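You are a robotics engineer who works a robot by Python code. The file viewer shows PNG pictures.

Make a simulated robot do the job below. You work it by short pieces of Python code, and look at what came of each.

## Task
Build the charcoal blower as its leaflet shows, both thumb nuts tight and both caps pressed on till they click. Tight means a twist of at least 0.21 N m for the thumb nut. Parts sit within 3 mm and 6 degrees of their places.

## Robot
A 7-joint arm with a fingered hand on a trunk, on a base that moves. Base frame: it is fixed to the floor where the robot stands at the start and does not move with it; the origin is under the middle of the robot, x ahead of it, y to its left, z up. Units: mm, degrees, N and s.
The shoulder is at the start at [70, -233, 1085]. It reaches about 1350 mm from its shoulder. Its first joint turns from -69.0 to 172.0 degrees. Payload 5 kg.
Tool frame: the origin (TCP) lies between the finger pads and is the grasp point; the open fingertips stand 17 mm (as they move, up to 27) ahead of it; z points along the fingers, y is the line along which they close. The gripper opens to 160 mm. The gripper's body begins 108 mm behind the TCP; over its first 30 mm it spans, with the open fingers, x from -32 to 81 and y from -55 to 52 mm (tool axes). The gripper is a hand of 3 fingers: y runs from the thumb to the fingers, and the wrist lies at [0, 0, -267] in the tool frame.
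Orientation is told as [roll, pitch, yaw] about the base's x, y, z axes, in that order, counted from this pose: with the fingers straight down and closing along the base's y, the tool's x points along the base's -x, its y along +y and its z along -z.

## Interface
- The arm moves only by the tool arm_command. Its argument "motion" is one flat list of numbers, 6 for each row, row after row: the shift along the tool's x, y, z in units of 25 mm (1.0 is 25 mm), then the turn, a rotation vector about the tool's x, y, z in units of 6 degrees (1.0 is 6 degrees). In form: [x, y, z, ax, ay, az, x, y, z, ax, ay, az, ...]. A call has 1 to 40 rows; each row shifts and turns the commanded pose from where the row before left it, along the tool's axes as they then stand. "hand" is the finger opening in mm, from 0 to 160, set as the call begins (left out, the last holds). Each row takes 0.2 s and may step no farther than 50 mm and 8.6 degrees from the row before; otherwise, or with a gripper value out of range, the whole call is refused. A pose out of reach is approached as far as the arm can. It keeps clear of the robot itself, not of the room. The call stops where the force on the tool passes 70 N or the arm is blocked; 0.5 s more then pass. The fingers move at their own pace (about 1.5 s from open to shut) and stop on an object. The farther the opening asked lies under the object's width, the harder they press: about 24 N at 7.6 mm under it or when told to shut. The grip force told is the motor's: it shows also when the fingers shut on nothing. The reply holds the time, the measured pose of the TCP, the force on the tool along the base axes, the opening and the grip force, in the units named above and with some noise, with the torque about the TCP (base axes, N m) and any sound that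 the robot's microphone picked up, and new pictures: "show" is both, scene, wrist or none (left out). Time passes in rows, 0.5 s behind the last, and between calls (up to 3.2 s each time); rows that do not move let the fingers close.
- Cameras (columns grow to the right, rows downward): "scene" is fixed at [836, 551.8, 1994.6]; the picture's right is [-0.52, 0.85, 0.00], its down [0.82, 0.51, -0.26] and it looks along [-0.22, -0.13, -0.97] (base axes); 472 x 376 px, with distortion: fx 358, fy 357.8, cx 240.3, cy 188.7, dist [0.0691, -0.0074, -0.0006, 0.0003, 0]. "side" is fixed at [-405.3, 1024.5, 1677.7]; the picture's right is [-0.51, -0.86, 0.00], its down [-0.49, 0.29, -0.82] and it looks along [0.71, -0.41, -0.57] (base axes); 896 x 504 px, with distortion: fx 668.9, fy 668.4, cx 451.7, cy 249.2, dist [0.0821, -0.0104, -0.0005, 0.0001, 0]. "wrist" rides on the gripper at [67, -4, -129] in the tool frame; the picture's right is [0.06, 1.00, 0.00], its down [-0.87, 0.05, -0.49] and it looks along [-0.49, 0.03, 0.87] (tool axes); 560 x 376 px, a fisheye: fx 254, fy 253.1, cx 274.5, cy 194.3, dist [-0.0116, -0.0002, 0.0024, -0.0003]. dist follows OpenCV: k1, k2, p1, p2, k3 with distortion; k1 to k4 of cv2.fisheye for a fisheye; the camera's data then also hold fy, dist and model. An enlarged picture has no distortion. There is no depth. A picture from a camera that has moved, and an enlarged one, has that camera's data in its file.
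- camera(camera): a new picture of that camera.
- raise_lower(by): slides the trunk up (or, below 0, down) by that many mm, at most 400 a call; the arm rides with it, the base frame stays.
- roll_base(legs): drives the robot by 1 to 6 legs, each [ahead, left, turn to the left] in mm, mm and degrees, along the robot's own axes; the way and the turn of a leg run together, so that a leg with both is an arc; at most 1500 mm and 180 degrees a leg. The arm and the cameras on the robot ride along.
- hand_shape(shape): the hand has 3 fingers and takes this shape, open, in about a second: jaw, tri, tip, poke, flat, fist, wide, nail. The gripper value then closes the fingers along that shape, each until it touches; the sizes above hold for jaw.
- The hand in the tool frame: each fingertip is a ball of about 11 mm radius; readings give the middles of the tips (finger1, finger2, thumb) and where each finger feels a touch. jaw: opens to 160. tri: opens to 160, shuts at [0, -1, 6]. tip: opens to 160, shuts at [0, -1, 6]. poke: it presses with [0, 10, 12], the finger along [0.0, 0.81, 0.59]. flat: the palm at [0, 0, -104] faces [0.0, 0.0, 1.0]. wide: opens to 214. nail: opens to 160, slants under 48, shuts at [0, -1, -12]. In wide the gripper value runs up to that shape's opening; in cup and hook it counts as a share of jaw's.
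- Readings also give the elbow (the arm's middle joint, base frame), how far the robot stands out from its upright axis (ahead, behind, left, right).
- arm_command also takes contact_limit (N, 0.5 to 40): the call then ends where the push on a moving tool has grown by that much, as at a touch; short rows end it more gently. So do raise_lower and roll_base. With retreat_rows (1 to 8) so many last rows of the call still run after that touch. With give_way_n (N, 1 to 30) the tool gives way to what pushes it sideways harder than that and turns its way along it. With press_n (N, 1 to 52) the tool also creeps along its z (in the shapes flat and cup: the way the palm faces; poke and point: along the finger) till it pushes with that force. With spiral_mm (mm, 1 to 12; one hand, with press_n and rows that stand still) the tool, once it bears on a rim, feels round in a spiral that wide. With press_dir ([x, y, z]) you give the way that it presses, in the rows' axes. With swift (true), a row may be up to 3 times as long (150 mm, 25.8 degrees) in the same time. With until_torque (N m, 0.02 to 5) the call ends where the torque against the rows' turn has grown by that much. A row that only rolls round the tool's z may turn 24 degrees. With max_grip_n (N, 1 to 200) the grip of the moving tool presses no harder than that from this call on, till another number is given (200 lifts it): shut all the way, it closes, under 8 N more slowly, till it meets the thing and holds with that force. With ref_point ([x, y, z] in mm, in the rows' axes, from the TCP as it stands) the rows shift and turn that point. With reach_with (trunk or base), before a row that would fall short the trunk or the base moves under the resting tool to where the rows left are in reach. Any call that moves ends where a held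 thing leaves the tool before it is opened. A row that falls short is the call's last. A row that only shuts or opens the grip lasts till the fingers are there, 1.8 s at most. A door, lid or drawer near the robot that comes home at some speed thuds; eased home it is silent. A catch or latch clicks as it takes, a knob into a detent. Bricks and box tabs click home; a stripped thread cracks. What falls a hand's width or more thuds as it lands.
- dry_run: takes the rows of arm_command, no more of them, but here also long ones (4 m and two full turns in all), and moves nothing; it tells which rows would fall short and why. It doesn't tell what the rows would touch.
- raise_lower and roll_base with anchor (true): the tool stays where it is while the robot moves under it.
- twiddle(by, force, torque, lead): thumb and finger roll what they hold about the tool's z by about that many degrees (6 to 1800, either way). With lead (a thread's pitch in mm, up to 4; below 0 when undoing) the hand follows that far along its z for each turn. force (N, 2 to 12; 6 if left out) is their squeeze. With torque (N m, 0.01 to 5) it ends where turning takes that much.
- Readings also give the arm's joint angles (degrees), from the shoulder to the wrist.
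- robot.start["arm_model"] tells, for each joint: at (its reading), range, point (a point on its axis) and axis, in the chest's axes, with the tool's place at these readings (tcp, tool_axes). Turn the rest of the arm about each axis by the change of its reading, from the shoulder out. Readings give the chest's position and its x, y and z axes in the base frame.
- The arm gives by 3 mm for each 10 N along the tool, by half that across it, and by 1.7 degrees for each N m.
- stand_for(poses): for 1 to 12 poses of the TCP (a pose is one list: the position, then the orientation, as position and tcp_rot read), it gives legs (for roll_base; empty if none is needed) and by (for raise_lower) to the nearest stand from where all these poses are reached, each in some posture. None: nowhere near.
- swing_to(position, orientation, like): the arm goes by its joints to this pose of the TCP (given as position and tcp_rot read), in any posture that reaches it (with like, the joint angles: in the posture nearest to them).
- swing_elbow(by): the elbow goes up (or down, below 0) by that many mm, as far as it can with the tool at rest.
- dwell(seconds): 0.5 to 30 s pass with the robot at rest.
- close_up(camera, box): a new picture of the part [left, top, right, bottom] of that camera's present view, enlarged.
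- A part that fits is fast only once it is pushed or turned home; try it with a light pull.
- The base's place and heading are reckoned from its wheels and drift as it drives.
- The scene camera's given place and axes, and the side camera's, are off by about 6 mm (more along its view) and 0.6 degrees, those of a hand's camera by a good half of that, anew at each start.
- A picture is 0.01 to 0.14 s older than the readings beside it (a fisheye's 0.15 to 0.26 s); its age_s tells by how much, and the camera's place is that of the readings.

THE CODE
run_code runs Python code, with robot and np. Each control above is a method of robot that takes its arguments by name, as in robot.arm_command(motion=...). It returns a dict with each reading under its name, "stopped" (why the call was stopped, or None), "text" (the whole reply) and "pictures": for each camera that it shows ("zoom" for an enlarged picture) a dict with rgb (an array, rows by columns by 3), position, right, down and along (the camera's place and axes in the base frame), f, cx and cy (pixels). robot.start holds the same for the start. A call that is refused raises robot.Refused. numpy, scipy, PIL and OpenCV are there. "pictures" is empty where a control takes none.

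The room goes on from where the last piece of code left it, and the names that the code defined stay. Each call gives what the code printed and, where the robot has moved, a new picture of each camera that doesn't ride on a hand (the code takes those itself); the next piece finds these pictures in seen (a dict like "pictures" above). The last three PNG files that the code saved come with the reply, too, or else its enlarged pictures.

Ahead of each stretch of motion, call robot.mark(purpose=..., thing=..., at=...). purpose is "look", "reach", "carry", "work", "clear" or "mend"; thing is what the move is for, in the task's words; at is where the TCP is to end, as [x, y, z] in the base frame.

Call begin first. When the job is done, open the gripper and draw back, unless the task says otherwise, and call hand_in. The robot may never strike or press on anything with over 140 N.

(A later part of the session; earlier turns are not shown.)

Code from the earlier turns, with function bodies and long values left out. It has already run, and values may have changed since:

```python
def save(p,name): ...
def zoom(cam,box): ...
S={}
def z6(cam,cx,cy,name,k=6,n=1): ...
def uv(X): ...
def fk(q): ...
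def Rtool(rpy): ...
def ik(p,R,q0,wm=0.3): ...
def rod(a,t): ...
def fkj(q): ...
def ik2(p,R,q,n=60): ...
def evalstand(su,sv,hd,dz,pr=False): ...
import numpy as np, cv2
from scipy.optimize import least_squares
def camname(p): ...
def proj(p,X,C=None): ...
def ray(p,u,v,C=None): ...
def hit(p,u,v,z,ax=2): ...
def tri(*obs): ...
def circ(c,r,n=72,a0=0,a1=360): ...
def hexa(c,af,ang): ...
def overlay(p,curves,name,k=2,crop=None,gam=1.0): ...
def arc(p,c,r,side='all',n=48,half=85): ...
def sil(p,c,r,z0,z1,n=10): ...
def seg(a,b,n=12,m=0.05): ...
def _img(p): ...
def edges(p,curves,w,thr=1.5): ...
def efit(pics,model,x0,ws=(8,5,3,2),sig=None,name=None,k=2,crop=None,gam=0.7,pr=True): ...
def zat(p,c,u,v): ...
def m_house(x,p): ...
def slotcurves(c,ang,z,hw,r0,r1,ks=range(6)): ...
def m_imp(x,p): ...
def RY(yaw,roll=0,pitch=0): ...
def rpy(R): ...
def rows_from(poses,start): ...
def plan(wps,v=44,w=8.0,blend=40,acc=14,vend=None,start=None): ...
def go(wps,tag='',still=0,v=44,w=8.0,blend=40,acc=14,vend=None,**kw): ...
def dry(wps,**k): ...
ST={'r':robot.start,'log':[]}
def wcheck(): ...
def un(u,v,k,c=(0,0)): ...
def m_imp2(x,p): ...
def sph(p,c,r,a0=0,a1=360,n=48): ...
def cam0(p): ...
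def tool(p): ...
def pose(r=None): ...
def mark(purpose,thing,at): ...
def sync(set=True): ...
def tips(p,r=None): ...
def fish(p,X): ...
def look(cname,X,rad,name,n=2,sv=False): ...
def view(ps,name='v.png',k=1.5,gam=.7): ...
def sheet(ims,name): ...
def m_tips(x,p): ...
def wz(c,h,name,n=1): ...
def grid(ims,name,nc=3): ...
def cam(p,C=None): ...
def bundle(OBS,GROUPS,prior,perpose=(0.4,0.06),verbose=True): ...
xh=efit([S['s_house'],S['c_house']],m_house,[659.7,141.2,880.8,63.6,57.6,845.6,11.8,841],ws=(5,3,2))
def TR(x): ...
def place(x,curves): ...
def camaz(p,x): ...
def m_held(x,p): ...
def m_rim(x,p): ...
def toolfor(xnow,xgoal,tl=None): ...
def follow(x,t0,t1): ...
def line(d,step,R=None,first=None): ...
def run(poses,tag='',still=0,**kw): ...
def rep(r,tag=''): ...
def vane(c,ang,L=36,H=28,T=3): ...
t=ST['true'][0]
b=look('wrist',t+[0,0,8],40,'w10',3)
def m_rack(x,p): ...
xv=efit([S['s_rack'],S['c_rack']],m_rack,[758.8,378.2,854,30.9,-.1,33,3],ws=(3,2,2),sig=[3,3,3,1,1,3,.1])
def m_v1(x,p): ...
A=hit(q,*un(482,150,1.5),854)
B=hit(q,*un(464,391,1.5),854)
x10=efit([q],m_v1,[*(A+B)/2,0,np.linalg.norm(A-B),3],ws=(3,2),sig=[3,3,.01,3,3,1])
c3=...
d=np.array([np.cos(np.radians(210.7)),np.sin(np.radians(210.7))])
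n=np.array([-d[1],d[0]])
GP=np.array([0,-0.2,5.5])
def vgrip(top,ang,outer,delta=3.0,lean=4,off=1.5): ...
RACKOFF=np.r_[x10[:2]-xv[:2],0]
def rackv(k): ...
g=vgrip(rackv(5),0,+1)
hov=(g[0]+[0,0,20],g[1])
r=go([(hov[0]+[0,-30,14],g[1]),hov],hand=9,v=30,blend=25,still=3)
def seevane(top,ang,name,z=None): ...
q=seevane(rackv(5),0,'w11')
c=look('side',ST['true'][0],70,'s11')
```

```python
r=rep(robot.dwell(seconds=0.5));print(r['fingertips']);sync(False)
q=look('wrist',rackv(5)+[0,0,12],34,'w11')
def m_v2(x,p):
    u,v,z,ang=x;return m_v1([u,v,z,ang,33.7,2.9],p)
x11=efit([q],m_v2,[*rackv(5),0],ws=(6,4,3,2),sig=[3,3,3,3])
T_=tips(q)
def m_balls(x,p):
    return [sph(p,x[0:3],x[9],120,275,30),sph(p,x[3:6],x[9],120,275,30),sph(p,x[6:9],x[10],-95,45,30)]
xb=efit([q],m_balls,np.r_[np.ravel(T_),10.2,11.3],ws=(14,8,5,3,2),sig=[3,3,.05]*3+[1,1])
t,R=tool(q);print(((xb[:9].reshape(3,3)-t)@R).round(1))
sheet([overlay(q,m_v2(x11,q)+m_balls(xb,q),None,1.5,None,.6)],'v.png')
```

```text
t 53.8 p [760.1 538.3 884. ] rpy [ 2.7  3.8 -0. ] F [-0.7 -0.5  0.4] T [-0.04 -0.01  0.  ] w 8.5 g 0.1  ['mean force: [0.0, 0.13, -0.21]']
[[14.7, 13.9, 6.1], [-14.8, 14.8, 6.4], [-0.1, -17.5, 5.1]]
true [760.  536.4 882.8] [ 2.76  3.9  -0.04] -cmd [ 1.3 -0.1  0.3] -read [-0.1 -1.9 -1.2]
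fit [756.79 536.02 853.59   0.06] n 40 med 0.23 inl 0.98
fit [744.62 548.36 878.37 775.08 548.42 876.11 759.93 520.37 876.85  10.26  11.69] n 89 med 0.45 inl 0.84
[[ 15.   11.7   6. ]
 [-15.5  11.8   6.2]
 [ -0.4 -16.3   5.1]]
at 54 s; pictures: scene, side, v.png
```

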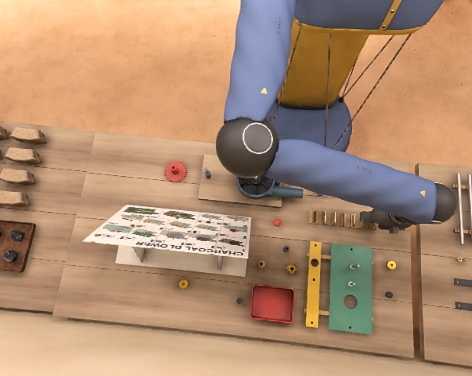

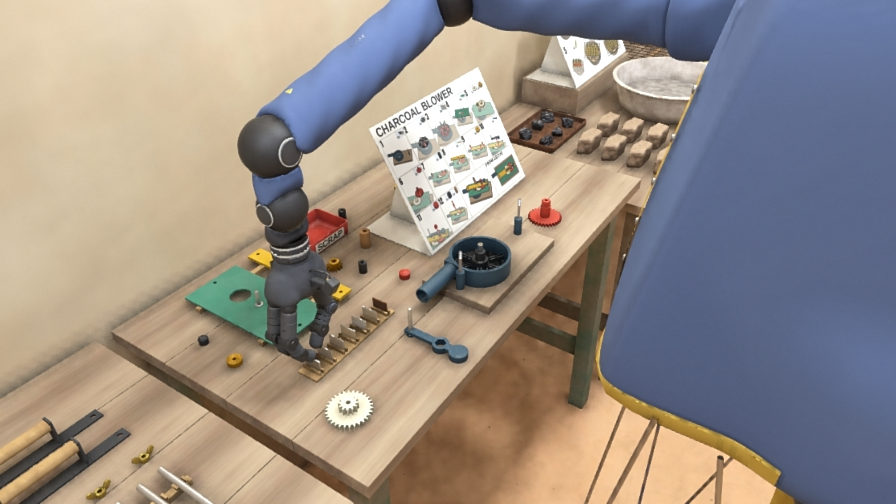

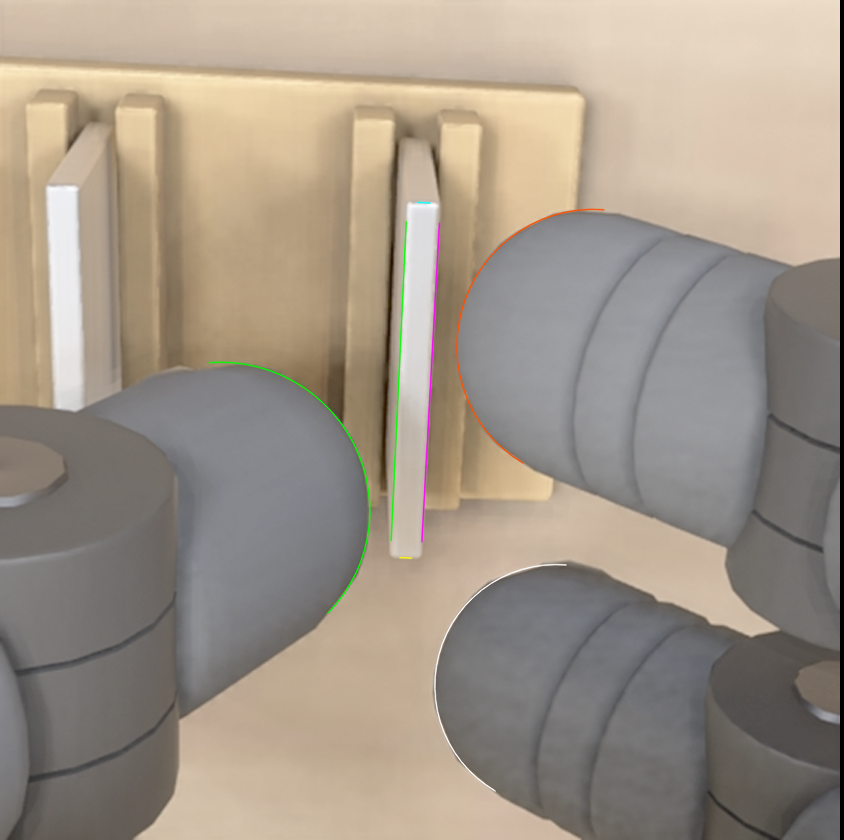

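```python
GP=np.array([-0.3,-1.2,5.6]);ST['cmd']=tool(q)
g=vgrip(x11[:3],x11[3],+1)
mark('reach','vane',g[0])
r=go([(g[0]+[0,0,10],g[1]),g],v=10,blend=4)
r=run([],still=4,hand=0,max_grip_n=6);print(r['fingertips']);sync(False)
q=look('wrist',x11[:3]+[0,0,-5],34,'w12');c=look('side',ST['true'][0],70,'s12')
sheet([overlay(q,m_v2(x11,q),None,1.5,None,.6),overlay(c,[],None,2.5,(260,90,640,430),.55)],'v.png')
```

```text
t 54.7 p [757.8 538.7 862.1] rpy [ 2.3  4.  -0.1] F [-0.5 -0.4 -0.4] T [ 0.    0.   -0.01] w 8.5 g 0.1  []
 t 55.9 p [757.9 539.  862.5] rpy [ 2.3  3.9 -0.2] F [0.2 0.1 0.6] T [-0.02 -0.02 -0.01] w 0.0 g 5.7  ['mean force: [-0.13, 0.09, 0.24]', 'touch: [[14.5, 1.7, 9.0], [-14.7, 2.7, 7.4], [-0.5, 0.2, 7.8]]']
[[14.7, 10.3, 6.3], [-15.0, 9.9, 6.0], [0.0, -10.7, 5.0]]
true [757.1 536.4 861.1] [ 2.26  3.9  -0.1 ] -cmd [-1.3 -0.6 -1.2] -read [-0.8 -2.6 -1.4]
at 56 s; pictures: scene, side, v.png
```

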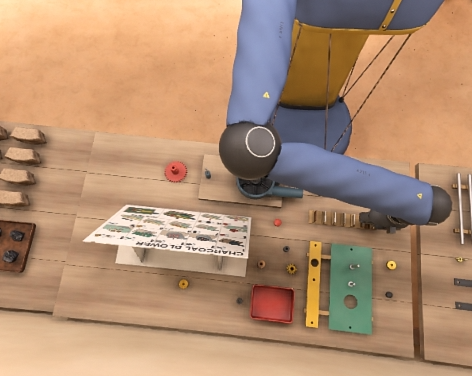

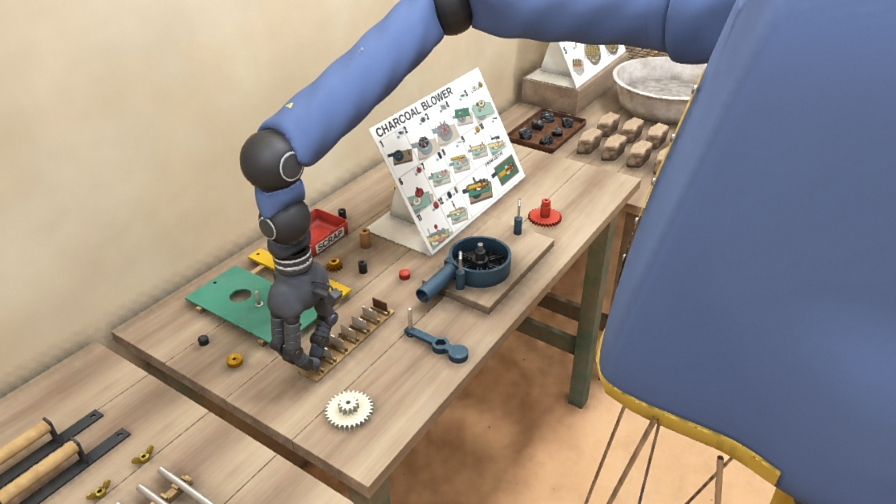

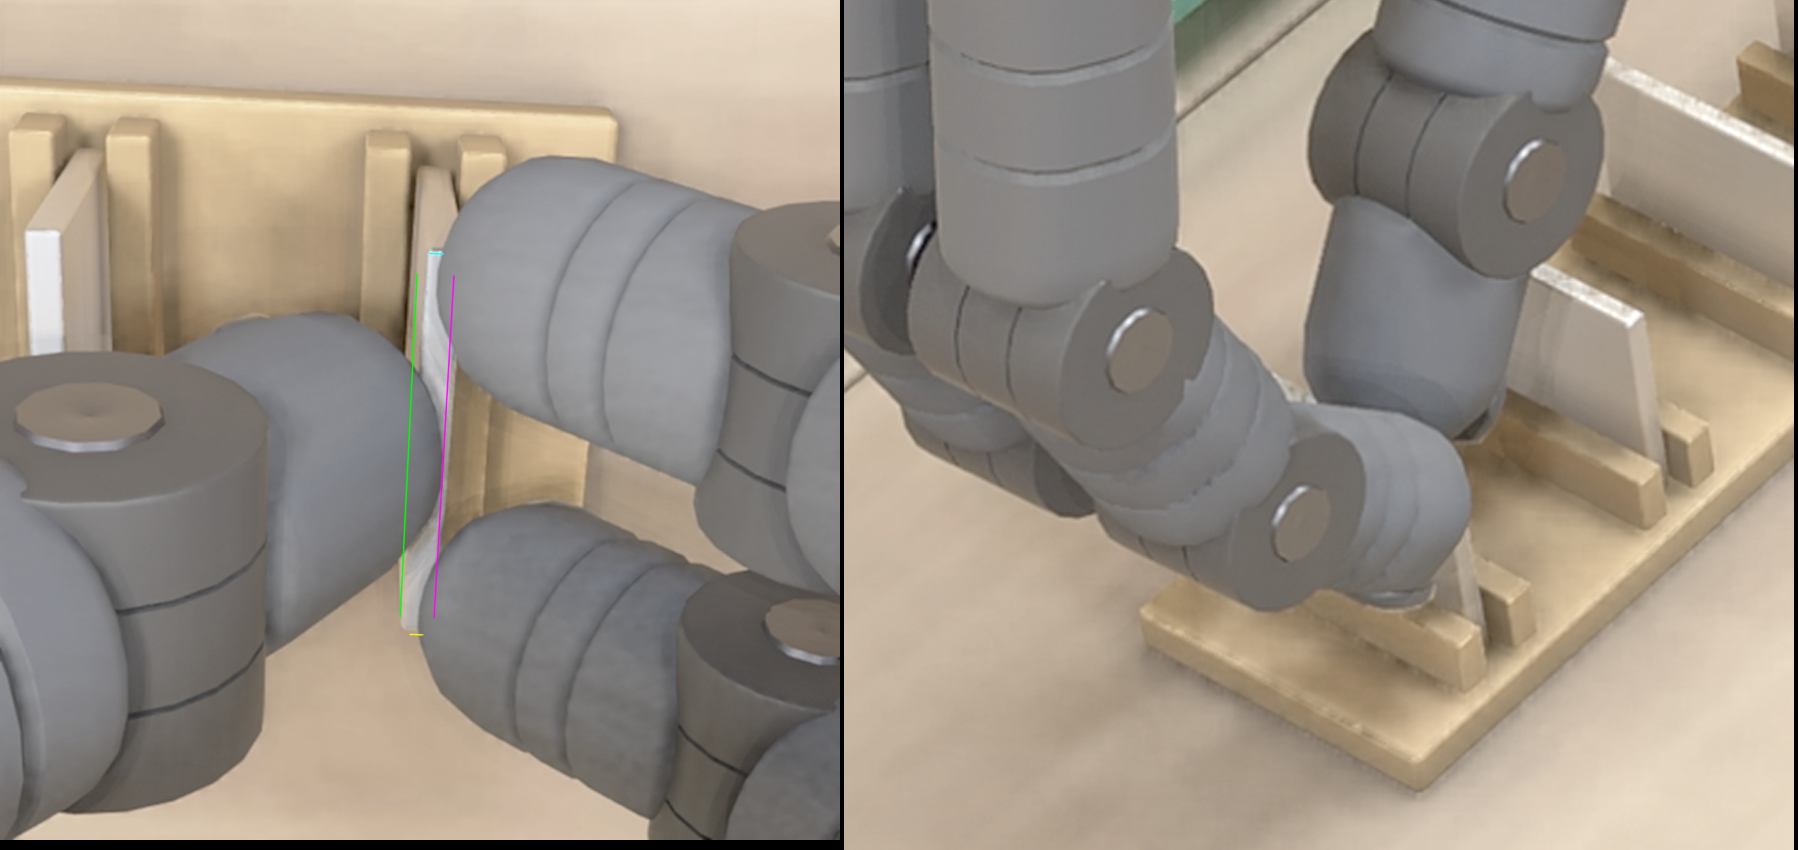

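```python
Z0=849.3;VH=27.3;RHO=34.2
HOUSE=np.array([659.7,142.2,0])
def slottop(phi,h,c=None):
    c=HOUSE if c is None else c
    return np.array([c[0]+RHO*np.cos(np.radians(phi)),c[1]+RHO*np.sin(np.radians(phi)),Z0+h+VH])
p,R=ST['cmd'];hov=vgrip(slottop(180,24),0,+1)
mark('carry','vane',hov[0])
wp=[(p+[0,0,25],R),(np.array([p[0]-15,p[1]-50,985]),R),(np.r_[hov[0][:2]+[0,15],995],hov[1]),(hov[0]+[0,0,35],hov[1]),hov]
r=go(wp,blend=[10,70,50,20],acc=9,still=2);print(r['fingertips']);sync(False)
q=look('wrist',slottop(180,24)+[12,0,-22],58,'w13');q2=look('wrist',slottop(180,24)+[-10,0,-12],25,'w13b');c=look('side',ST['true'][0]+[0,0,-20],70,'s13')
view([q,q2],'v.png',1.6,.55);view([c],'o1.png',2,.6)
```

```text
t 60.2 p [625.9 144.4 912.5] rpy [ 2.2  3.9 -0.2] F [0.8 0.5 0.5] T [ 0.01 -0.02  0.  ] w 0.0 g 6.5  ['mean force: [0.39, 0.0, -0.32]', 'touch: [[14.7, 2.4, 9.3], [-15.6, 2.2, 6.6], [-0.1, -0.1, 7.9]]']
[[14.7, 10.3, 6.3], [-15.0, 9.9, 6.0], [0.0, -10.7, 5.0]]
true [626.2 143.1 910.9] [ 2.24  3.93 -0.1 ] -cmd [-0.9 -0.1  1.6] -read [ 0.3 -1.3 -1.6]
at 60 s; pictures: scene, side, v.png, o1.png
```

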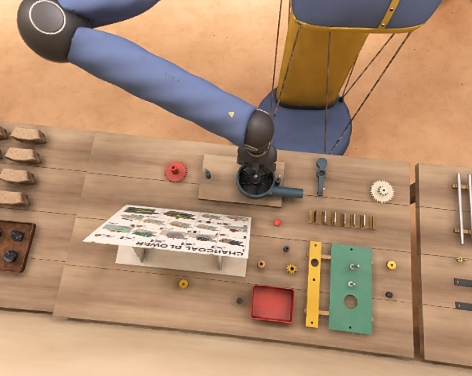

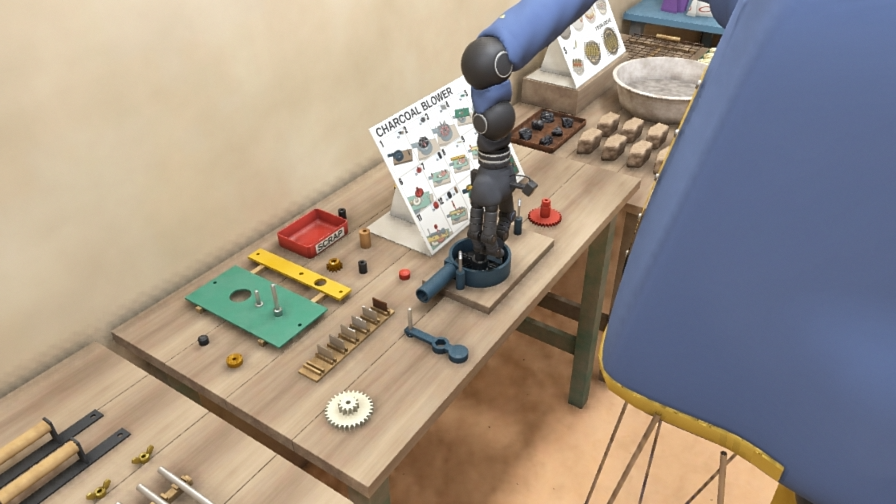

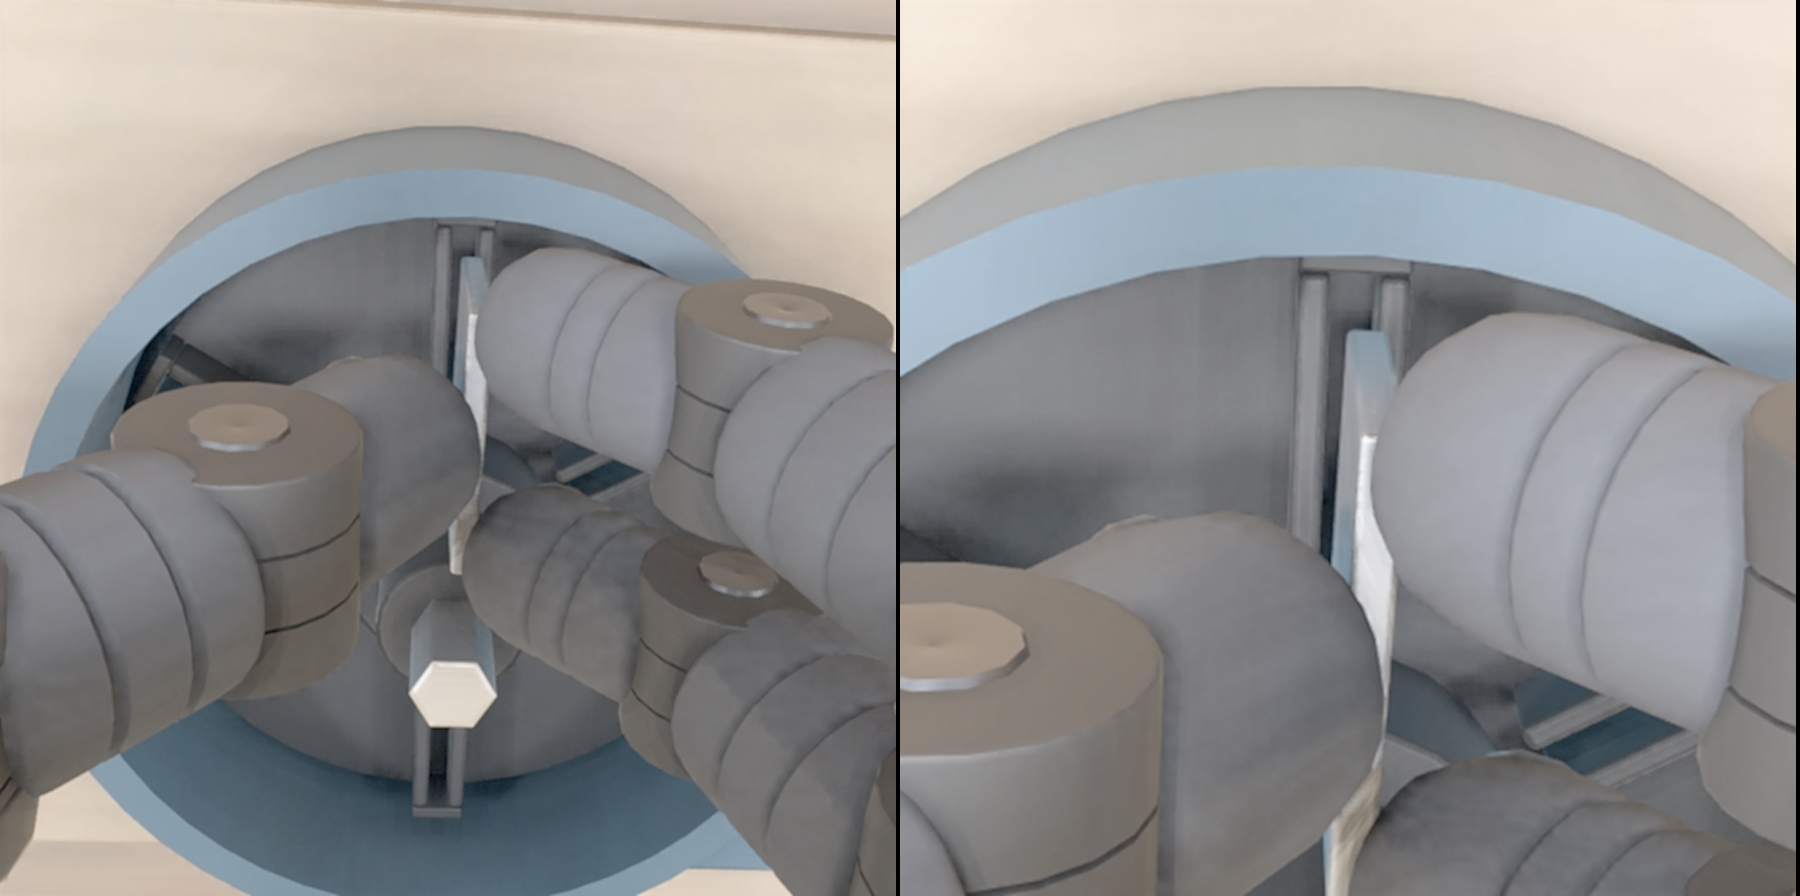

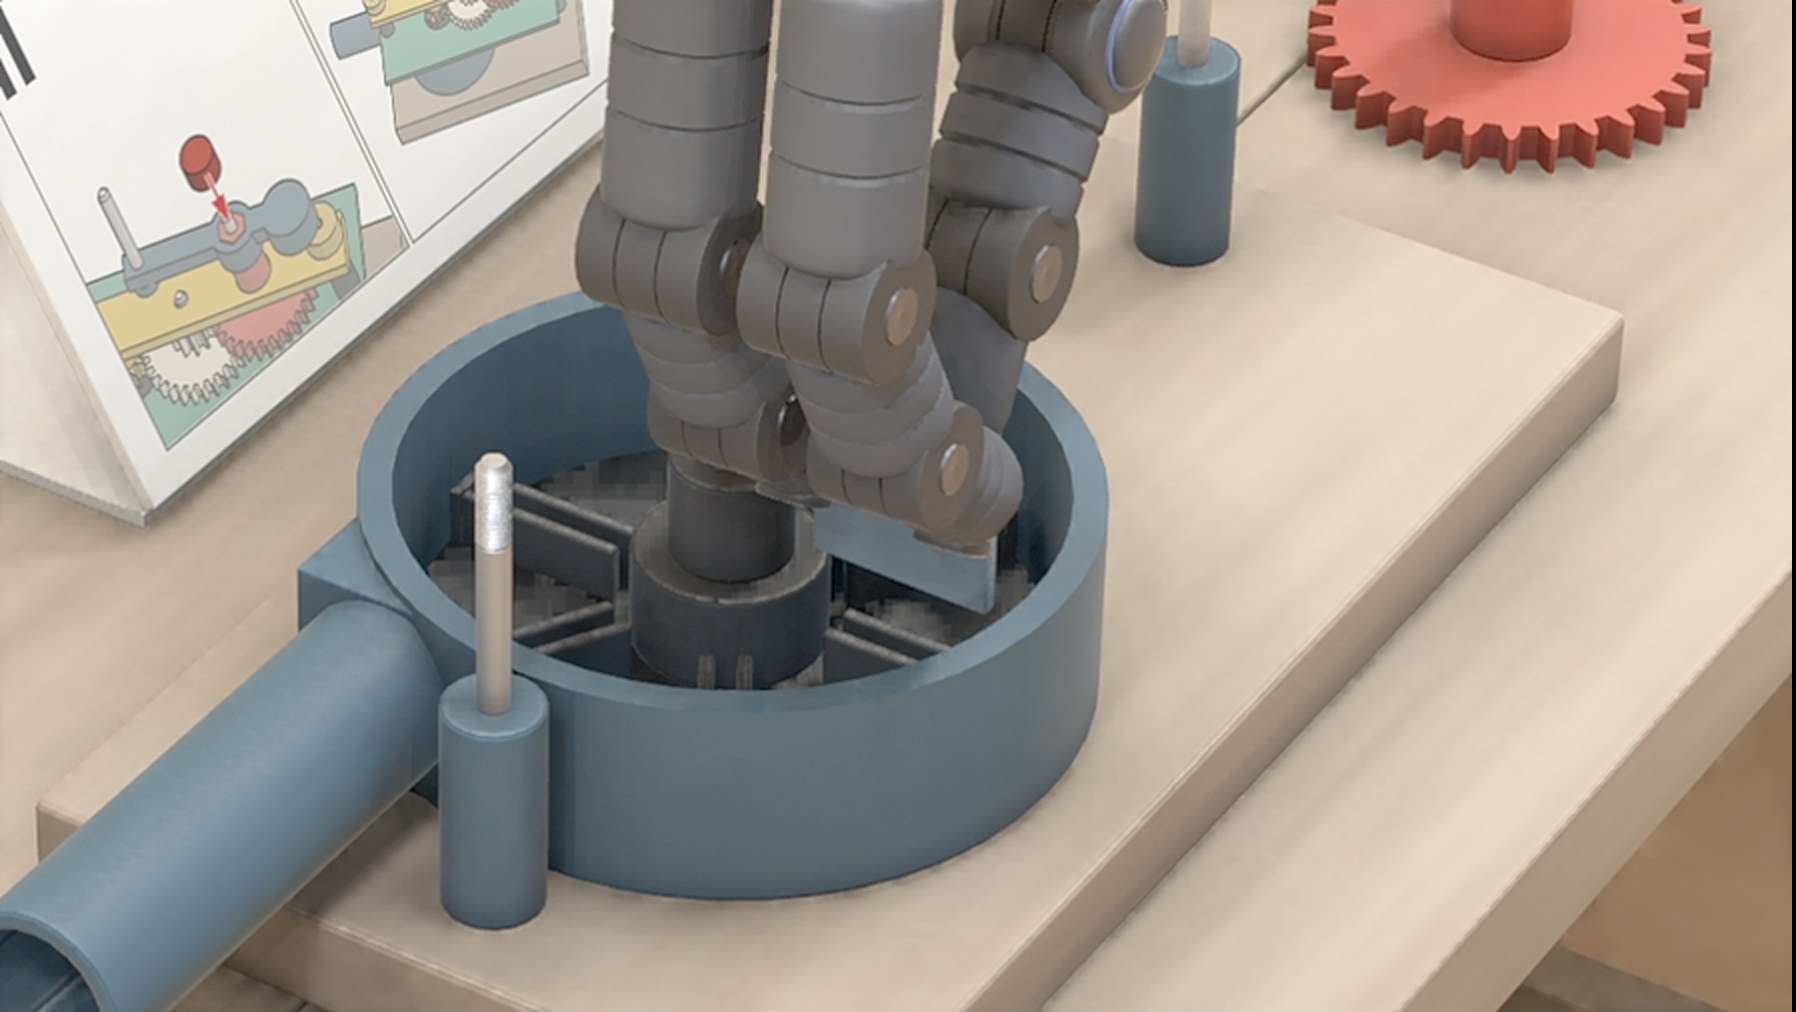

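```python
VL=33.7;VT=2.9
def vpt(x,s,t,h):   # s=+1: end nearer the camera (tool +x), t=+1: finger side; x[3]=tool yaw
    return place(x,[np.array([[-s*VL/2,t*VT/2,-h]])])[0][0]
def pfit(obs,fn,x0,sig):
    x0=np.array(x0,float)
    def f(x): return np.r_[np.concatenate([(proj(p,fn(x,*k))[0]-uv_)*w for p,k,uv_,w in obs]),(x-x0)/sig]
    s=least_squares(f,x0);print('pfit',s.x.round(2),s.fun[:-len(x0)].round(1));return s.x
def m_hs(x,p,ks=range(6)):
    u,v,z,ang=x;az=camaz(p,[u,v,0,0])
    H=hexa((u,v,z+54.2),10,ang+30)
    return [circ((u,v,z+31.6),xh[4],40,az-60,az+60),circ((u,v,z+31.6),xh[3],60,az-100,az+60),circ((u,v,z+31.6),xh[3],30,az+120,az+240),circ((u,v,z+31.6),xh[4],30,az+120,az+240),circ((u,v,z),54.85,20,az+155,az+205)]+[seg(H[i],H[i+1],4,.2) for i in range(6)]
def slotlines(c,ang,r0=22,r1=51,hw=(-3.05,3.05),dz=10):
    a=np.radians(ang);d=np.array([np.cos(a),np.sin(a),0]);n=np.array([-d[1],d[0],0]);o=np.array([c[0],c[1],c[2]+dz])
    return [seg(o+d*r0+h*n,o+d*r1+h*n,8,0) for h in hw]
q,q2,c=S['w13'],S['w13b'],S['s13']
xhs=efit([q],m_hs,[659.7,142.2,849.3,0],ws=(8,5,3,2),sig=[5,5,3,3])
t,R=tool(q);top0=t+R@[1.2+0.5,1.2,8.0]
obs=[(q2,(1,-1,0),un(1361-900,436,1.6),.6),(q2,(1,-1,VH),un(1349-900,333,1.6),.6),(q2,(1,1,VH),un(1385-900,333,1.6),.6),(q,(-1,-1,0),un(450,571,1.6),1)]
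xva=pfit(obs,vpt,[*top0,0,0,0],np.array([3,3,.7,4,5,2]))
print('side',proj(c,vpt(xva,1,1,VH))*2,proj(c,vpt(xva,-1,1,VH))*2)
for pt in[(1313-900,281),(1393-900,283),(1306-900,540)]: print(hit(q2,*un(*pt,1.6),xhs[2]+10)-xhs[:3])
for pt in[(420,802),(455,803)]: print(hit(q,*un(*pt,1.6),xhs[2]+10)-xhs[:3])
def vbox(x): return [np.array([vpt(x,*k) for k in[(1,-1,0),(1,1,0),(-1,1,0),(-1,-1,0),(1,-1,0),(1,-1,VH),(1,1,VH),(1,1,0)]]),np.array([vpt(x,*k) for k in[(1,-1,VH),(-1,-1,VH),(-1,1,VH),(1,1,VH)]])]
sl=sum([slotlines(xhs,xhs[3]+60*k) for k in range(6)],[])
sheet([overlay(q,m_hs(xhs,q)+sl,None,1.6,None,.55),overlay(q2,vbox(xva)+sl,None,1.6,None,.55)],'v.png')
```

```text
fit [660.32 142.78 849.32   0.04] n 143 med 0.27 inl 0.85
pfit [626.15 143.3  902.43  -1.2   -1.02  -0.22] [-0.  -0.5 -0.7 -0.7  0.7  0.3  0.   1.1]
side [[975.34222237 618.66222297]] [[804.9274126  550.37665018]]
[-50.9831918   -3.54283081  10.        ]
[-51.16046356   2.7432225   10.        ]
[-29.70740306  -3.20655318  10.        ]
[52.33461382 -3.3762431  10.        ]
[52.36044679  2.97947708 10.        ]
at 60 s; pictures: v.png
```

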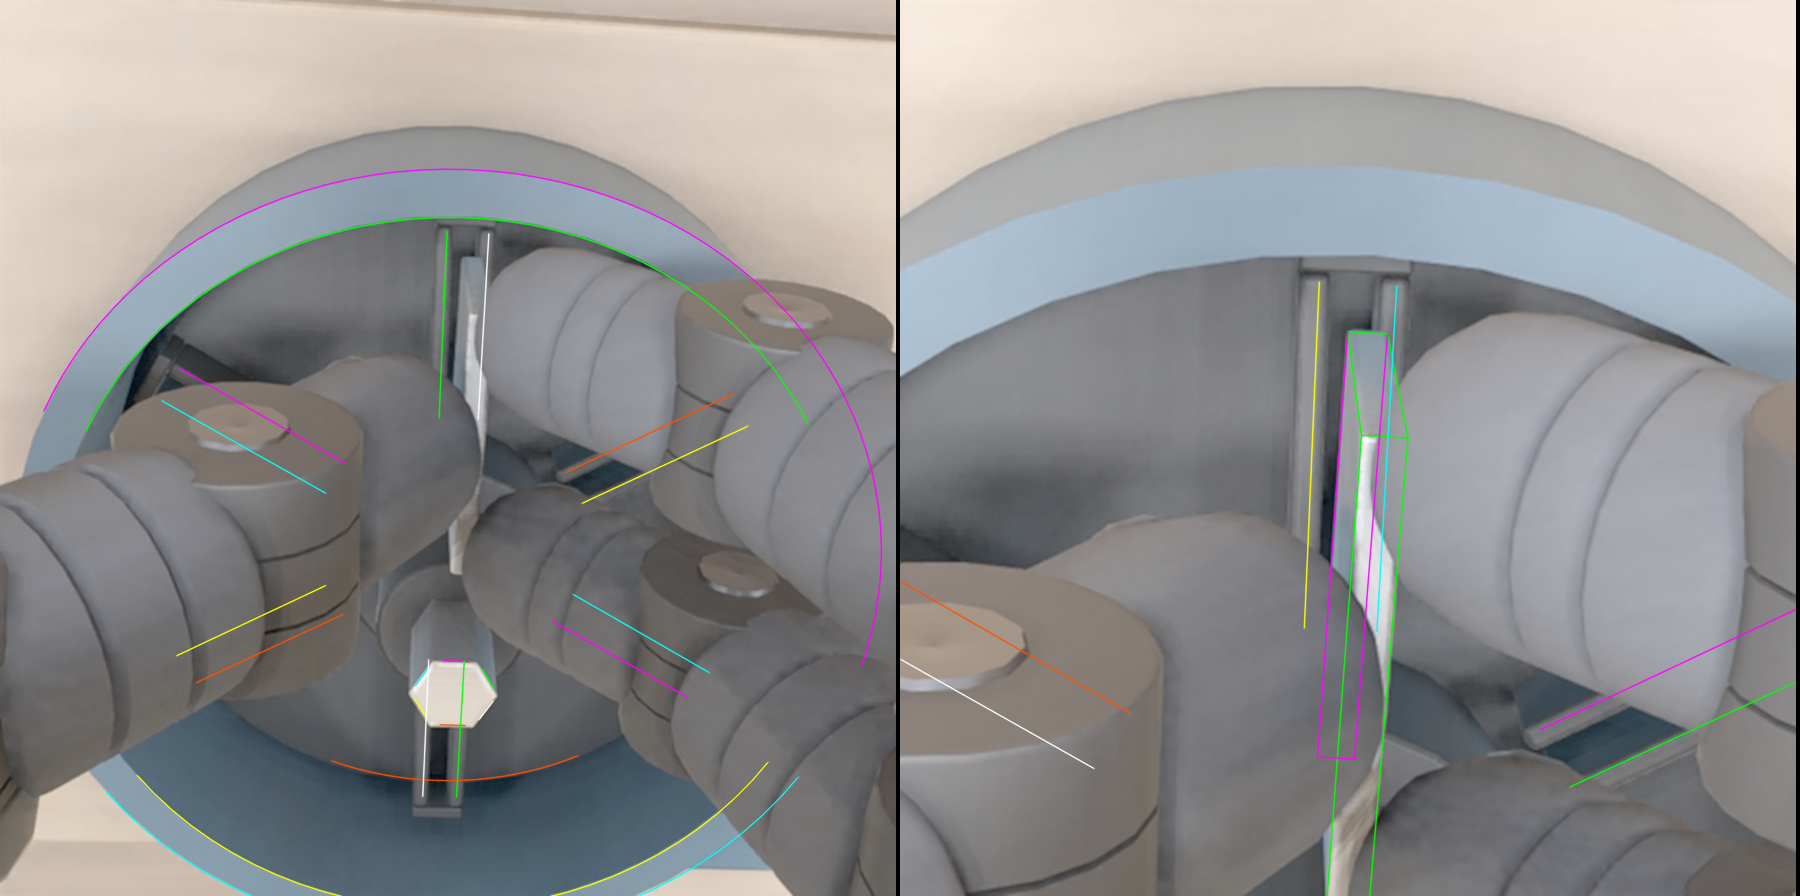

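```python
ST['cmd']=ST['true']=tool(q)
def vgoal(h): return [626.3,142.45,Z0+h+VH,0.1,0,0]
g1=toolfor(xva,vgoal(22));g2=toolfor(xva,vgoal(6))
mark('carry','vane',g2[0]+[0,0,2])
ps=[g1]+[(g1[0]+(g2[0]-g1[0])*s,g1[1]) for s in np.cumsum([3,3,2.5,2,1.5,1,1,1,1])/16]
r=run(ps,contact_limit=2);print(r['fingertips']);t0=ST['true'];sync(False)
q=look('wrist',slottop(180,8)+[12,0,-10],58,'w14');q2=look('wrist',slottop(180,8)+[-10,0,-12],25,'w14b');c=look('side',ST['true'][0]+[0,0,-20],70,'s14')
xhs2=efit([q],m_hs,xhs,ws=(8,5,3,2),sig=[5,5,3,3]);xv2=follow(xva,t0,tool(q));print(xv2.round(2),'bottom',xv2[2]-VH-xhs2[2])
sheet([overlay(q2,vbox(xv2),None,1.6,None,.55),overlay(c,[],None,2.4,(250,60,640,430),.55)],'v.png')
```

```text
t 62.0 p [626.1 143.5 896. ] rpy [3.3 4.1 1. ] F [0.5 0.5 0.2] T [ 0.01 -0.02  0.  ] w 0.0 g 5.9 STOP stopped in row 7: the force on the tool changed by as much as was asked; the commanded pose now lies on the row's line, as far along as the tool got []
[[15.8, 7.5, 4.9], [-15.4, 7.1, 4.9], [-0.3, -6.7, 4.1]]
true [625.9 143.3 896.8] [3.29 4.23 1.03] -cmd [-0.5  1.2  2.4] -read [-0.3 -0.2  0.8]
fit [660.1  143.05 849.48   0.1 ] n 149 med 0.35 inl 0.79
[625.77 143.68 888.13  -0.16   0.03   0.07] bottom 11.355469965496923
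at 62 s; pictures: scene, side, v.png
```

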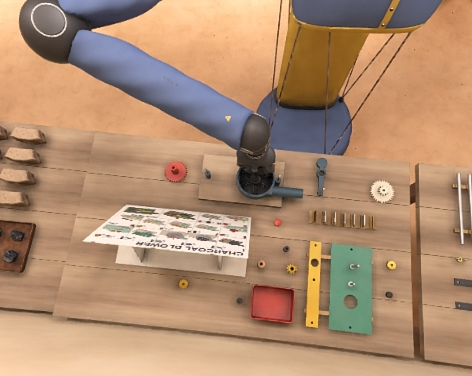

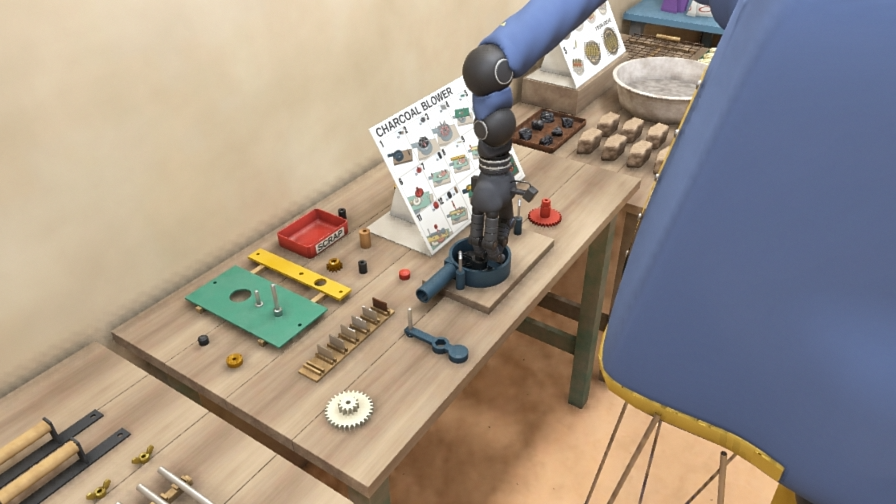

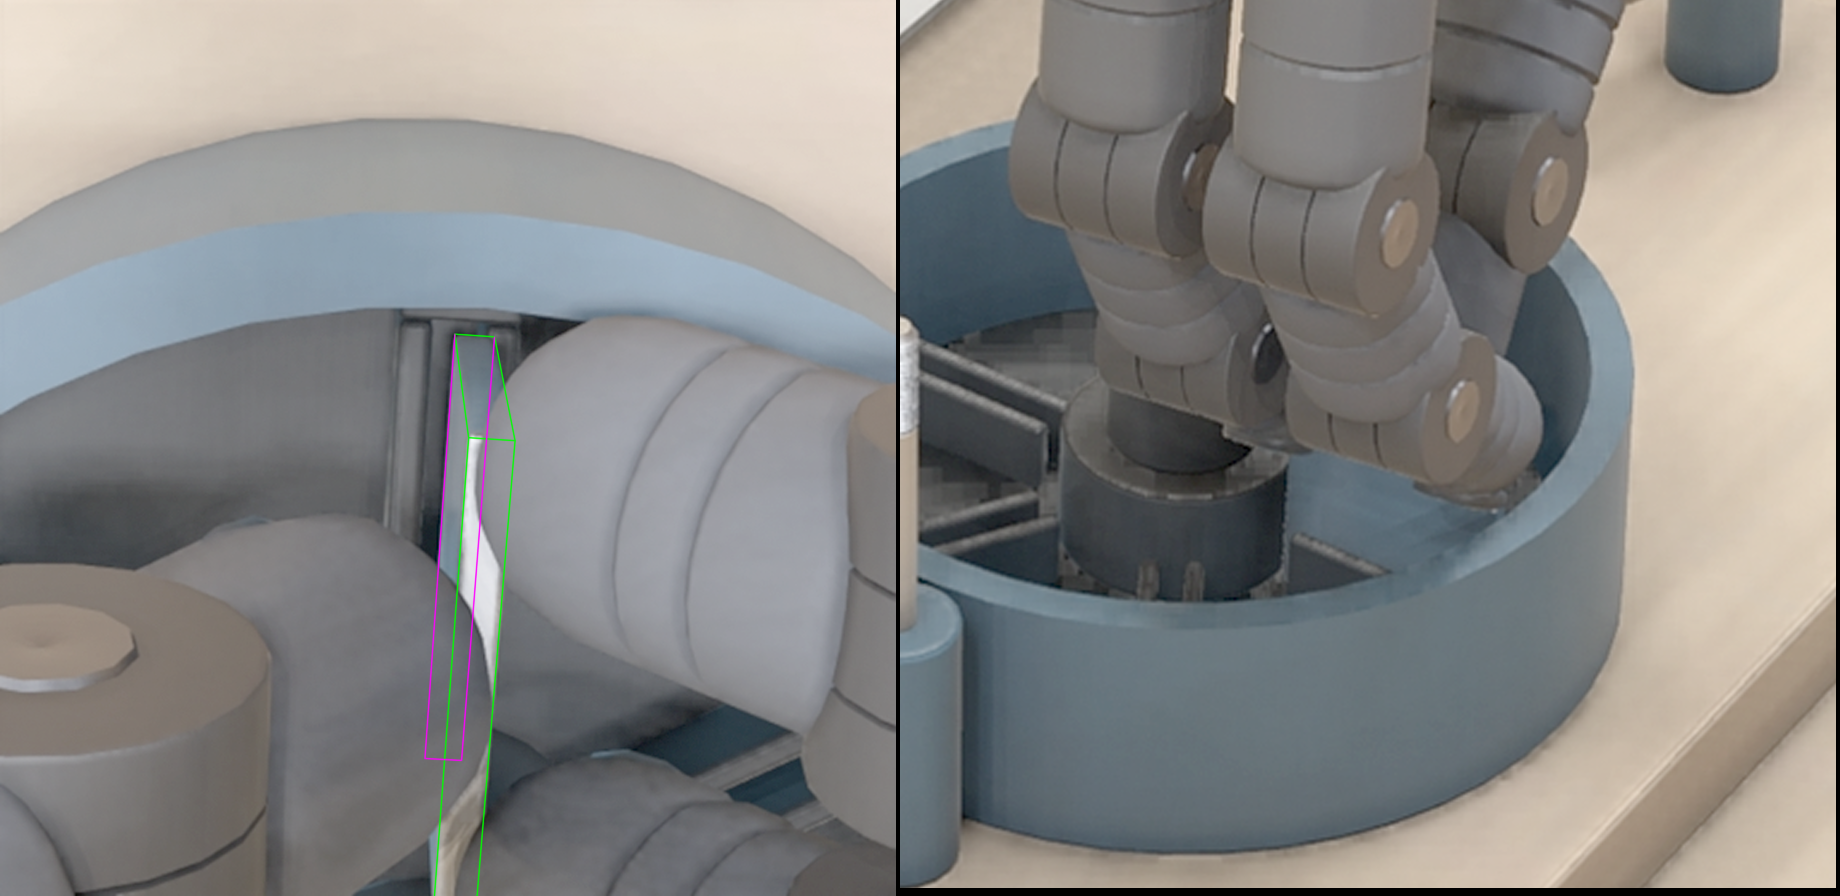

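```python
r=rep(robot.dwell(seconds=0.5));print(r['fingertips']);sync(False)
q=look('wrist',slottop(180,8)+[12,0,-10],58,'w15');q2=look('wrist',slottop(180,8)+[-10,0,-12],25,'w15b');c=look('side',ST['true'][0]+[0,0,-20],70,'s15')
xs=[626.1,142.7,Z0+VH,0,0,0]
sheet([overlay(q2,vbox(xs),None,1.6,None,.55),overlay(c,[],None,2.4,(250,60,640,430),.55)],'v.png')
```

```text
t 62.6 p [626.1 143.5 896.4] rpy [3.3 4.1 1. ] F [ 1.   0.4 -0.8] T [-0.02 -0.04 -0.01] w 0.0 g 6.4  ['mean force: [0.32, -0.3, -0.19]']
[[15.8, 7.5, 4.9], [-15.4, 7.1, 4.9], [-0.3, -6.7, 4.1]]
true [625.8 143.3 897.2] [3.28 4.18 1.05] -cmd [-0.7  1.2  2.8] -read [-0.4 -0.2  0.8]
at 63 s; pictures: scene, side, v.png
```

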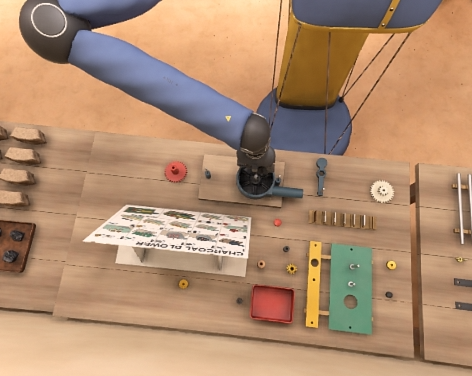

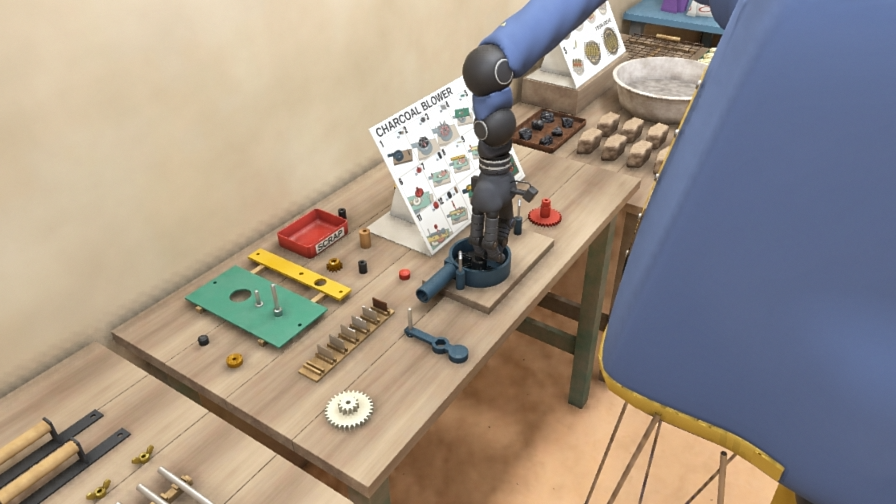

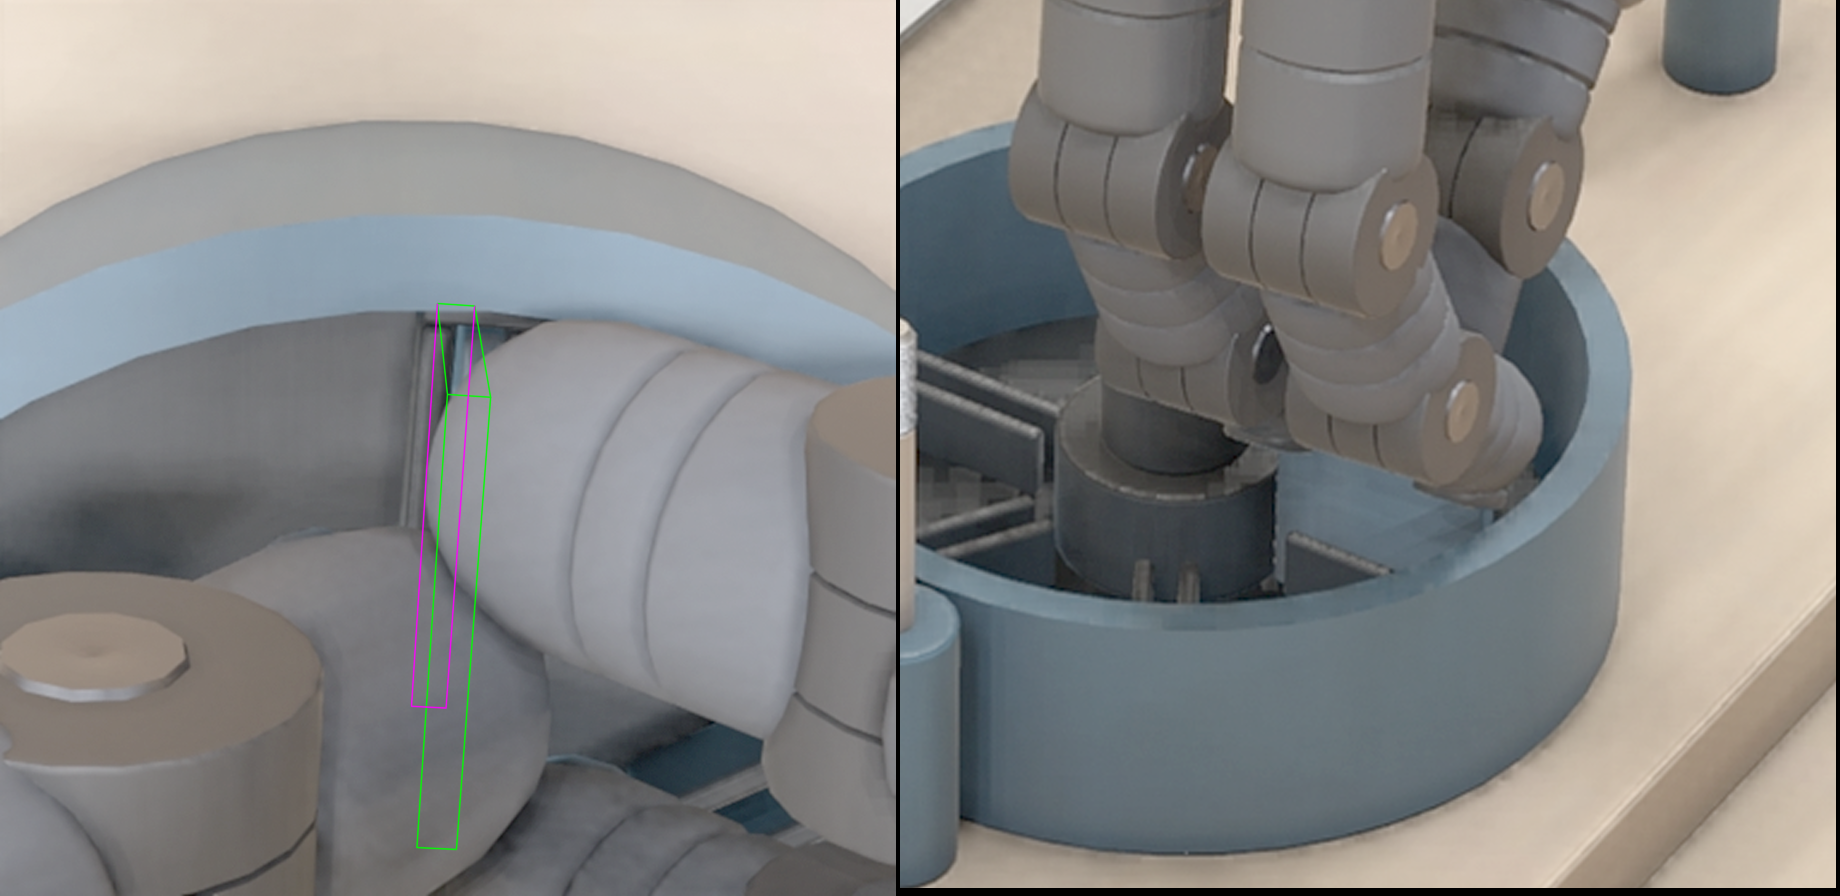

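```python
ST['cmd']=ST['true'];p,R=ST['cmd']
mark('clear','vane',p+[0,0,70])
r=go([(p+[0,0,35],R),(p+[8,22,72],R)],v=30,blend=20);sync(False)
q=look('wrist',np.r_[HOUSE[:2],865],66,'w16');c=look('side',np.r_[HOUSE[:2],870],70,'s16')
sheet([overlay(q,[],None,1.6,None,.55),overlay(c,[],None,2.4,(250,60,640,430),.55)],'v.png')
```

```text
t 64.2 p [633.2 166.6 968.6] rpy [3.3 4.  1. ] F [-0.2  1.2 -0.3] T [ 0.01  0.   -0.03] w 0.0 g 6.4  []
true [632.  164.3 967.1] [3.29 4.   0.96] -cmd [-1.7 -1.  -2.1] -read [-1.1 -2.3 -1.5]
at 64 s; pictures: scene, side, v.png
```

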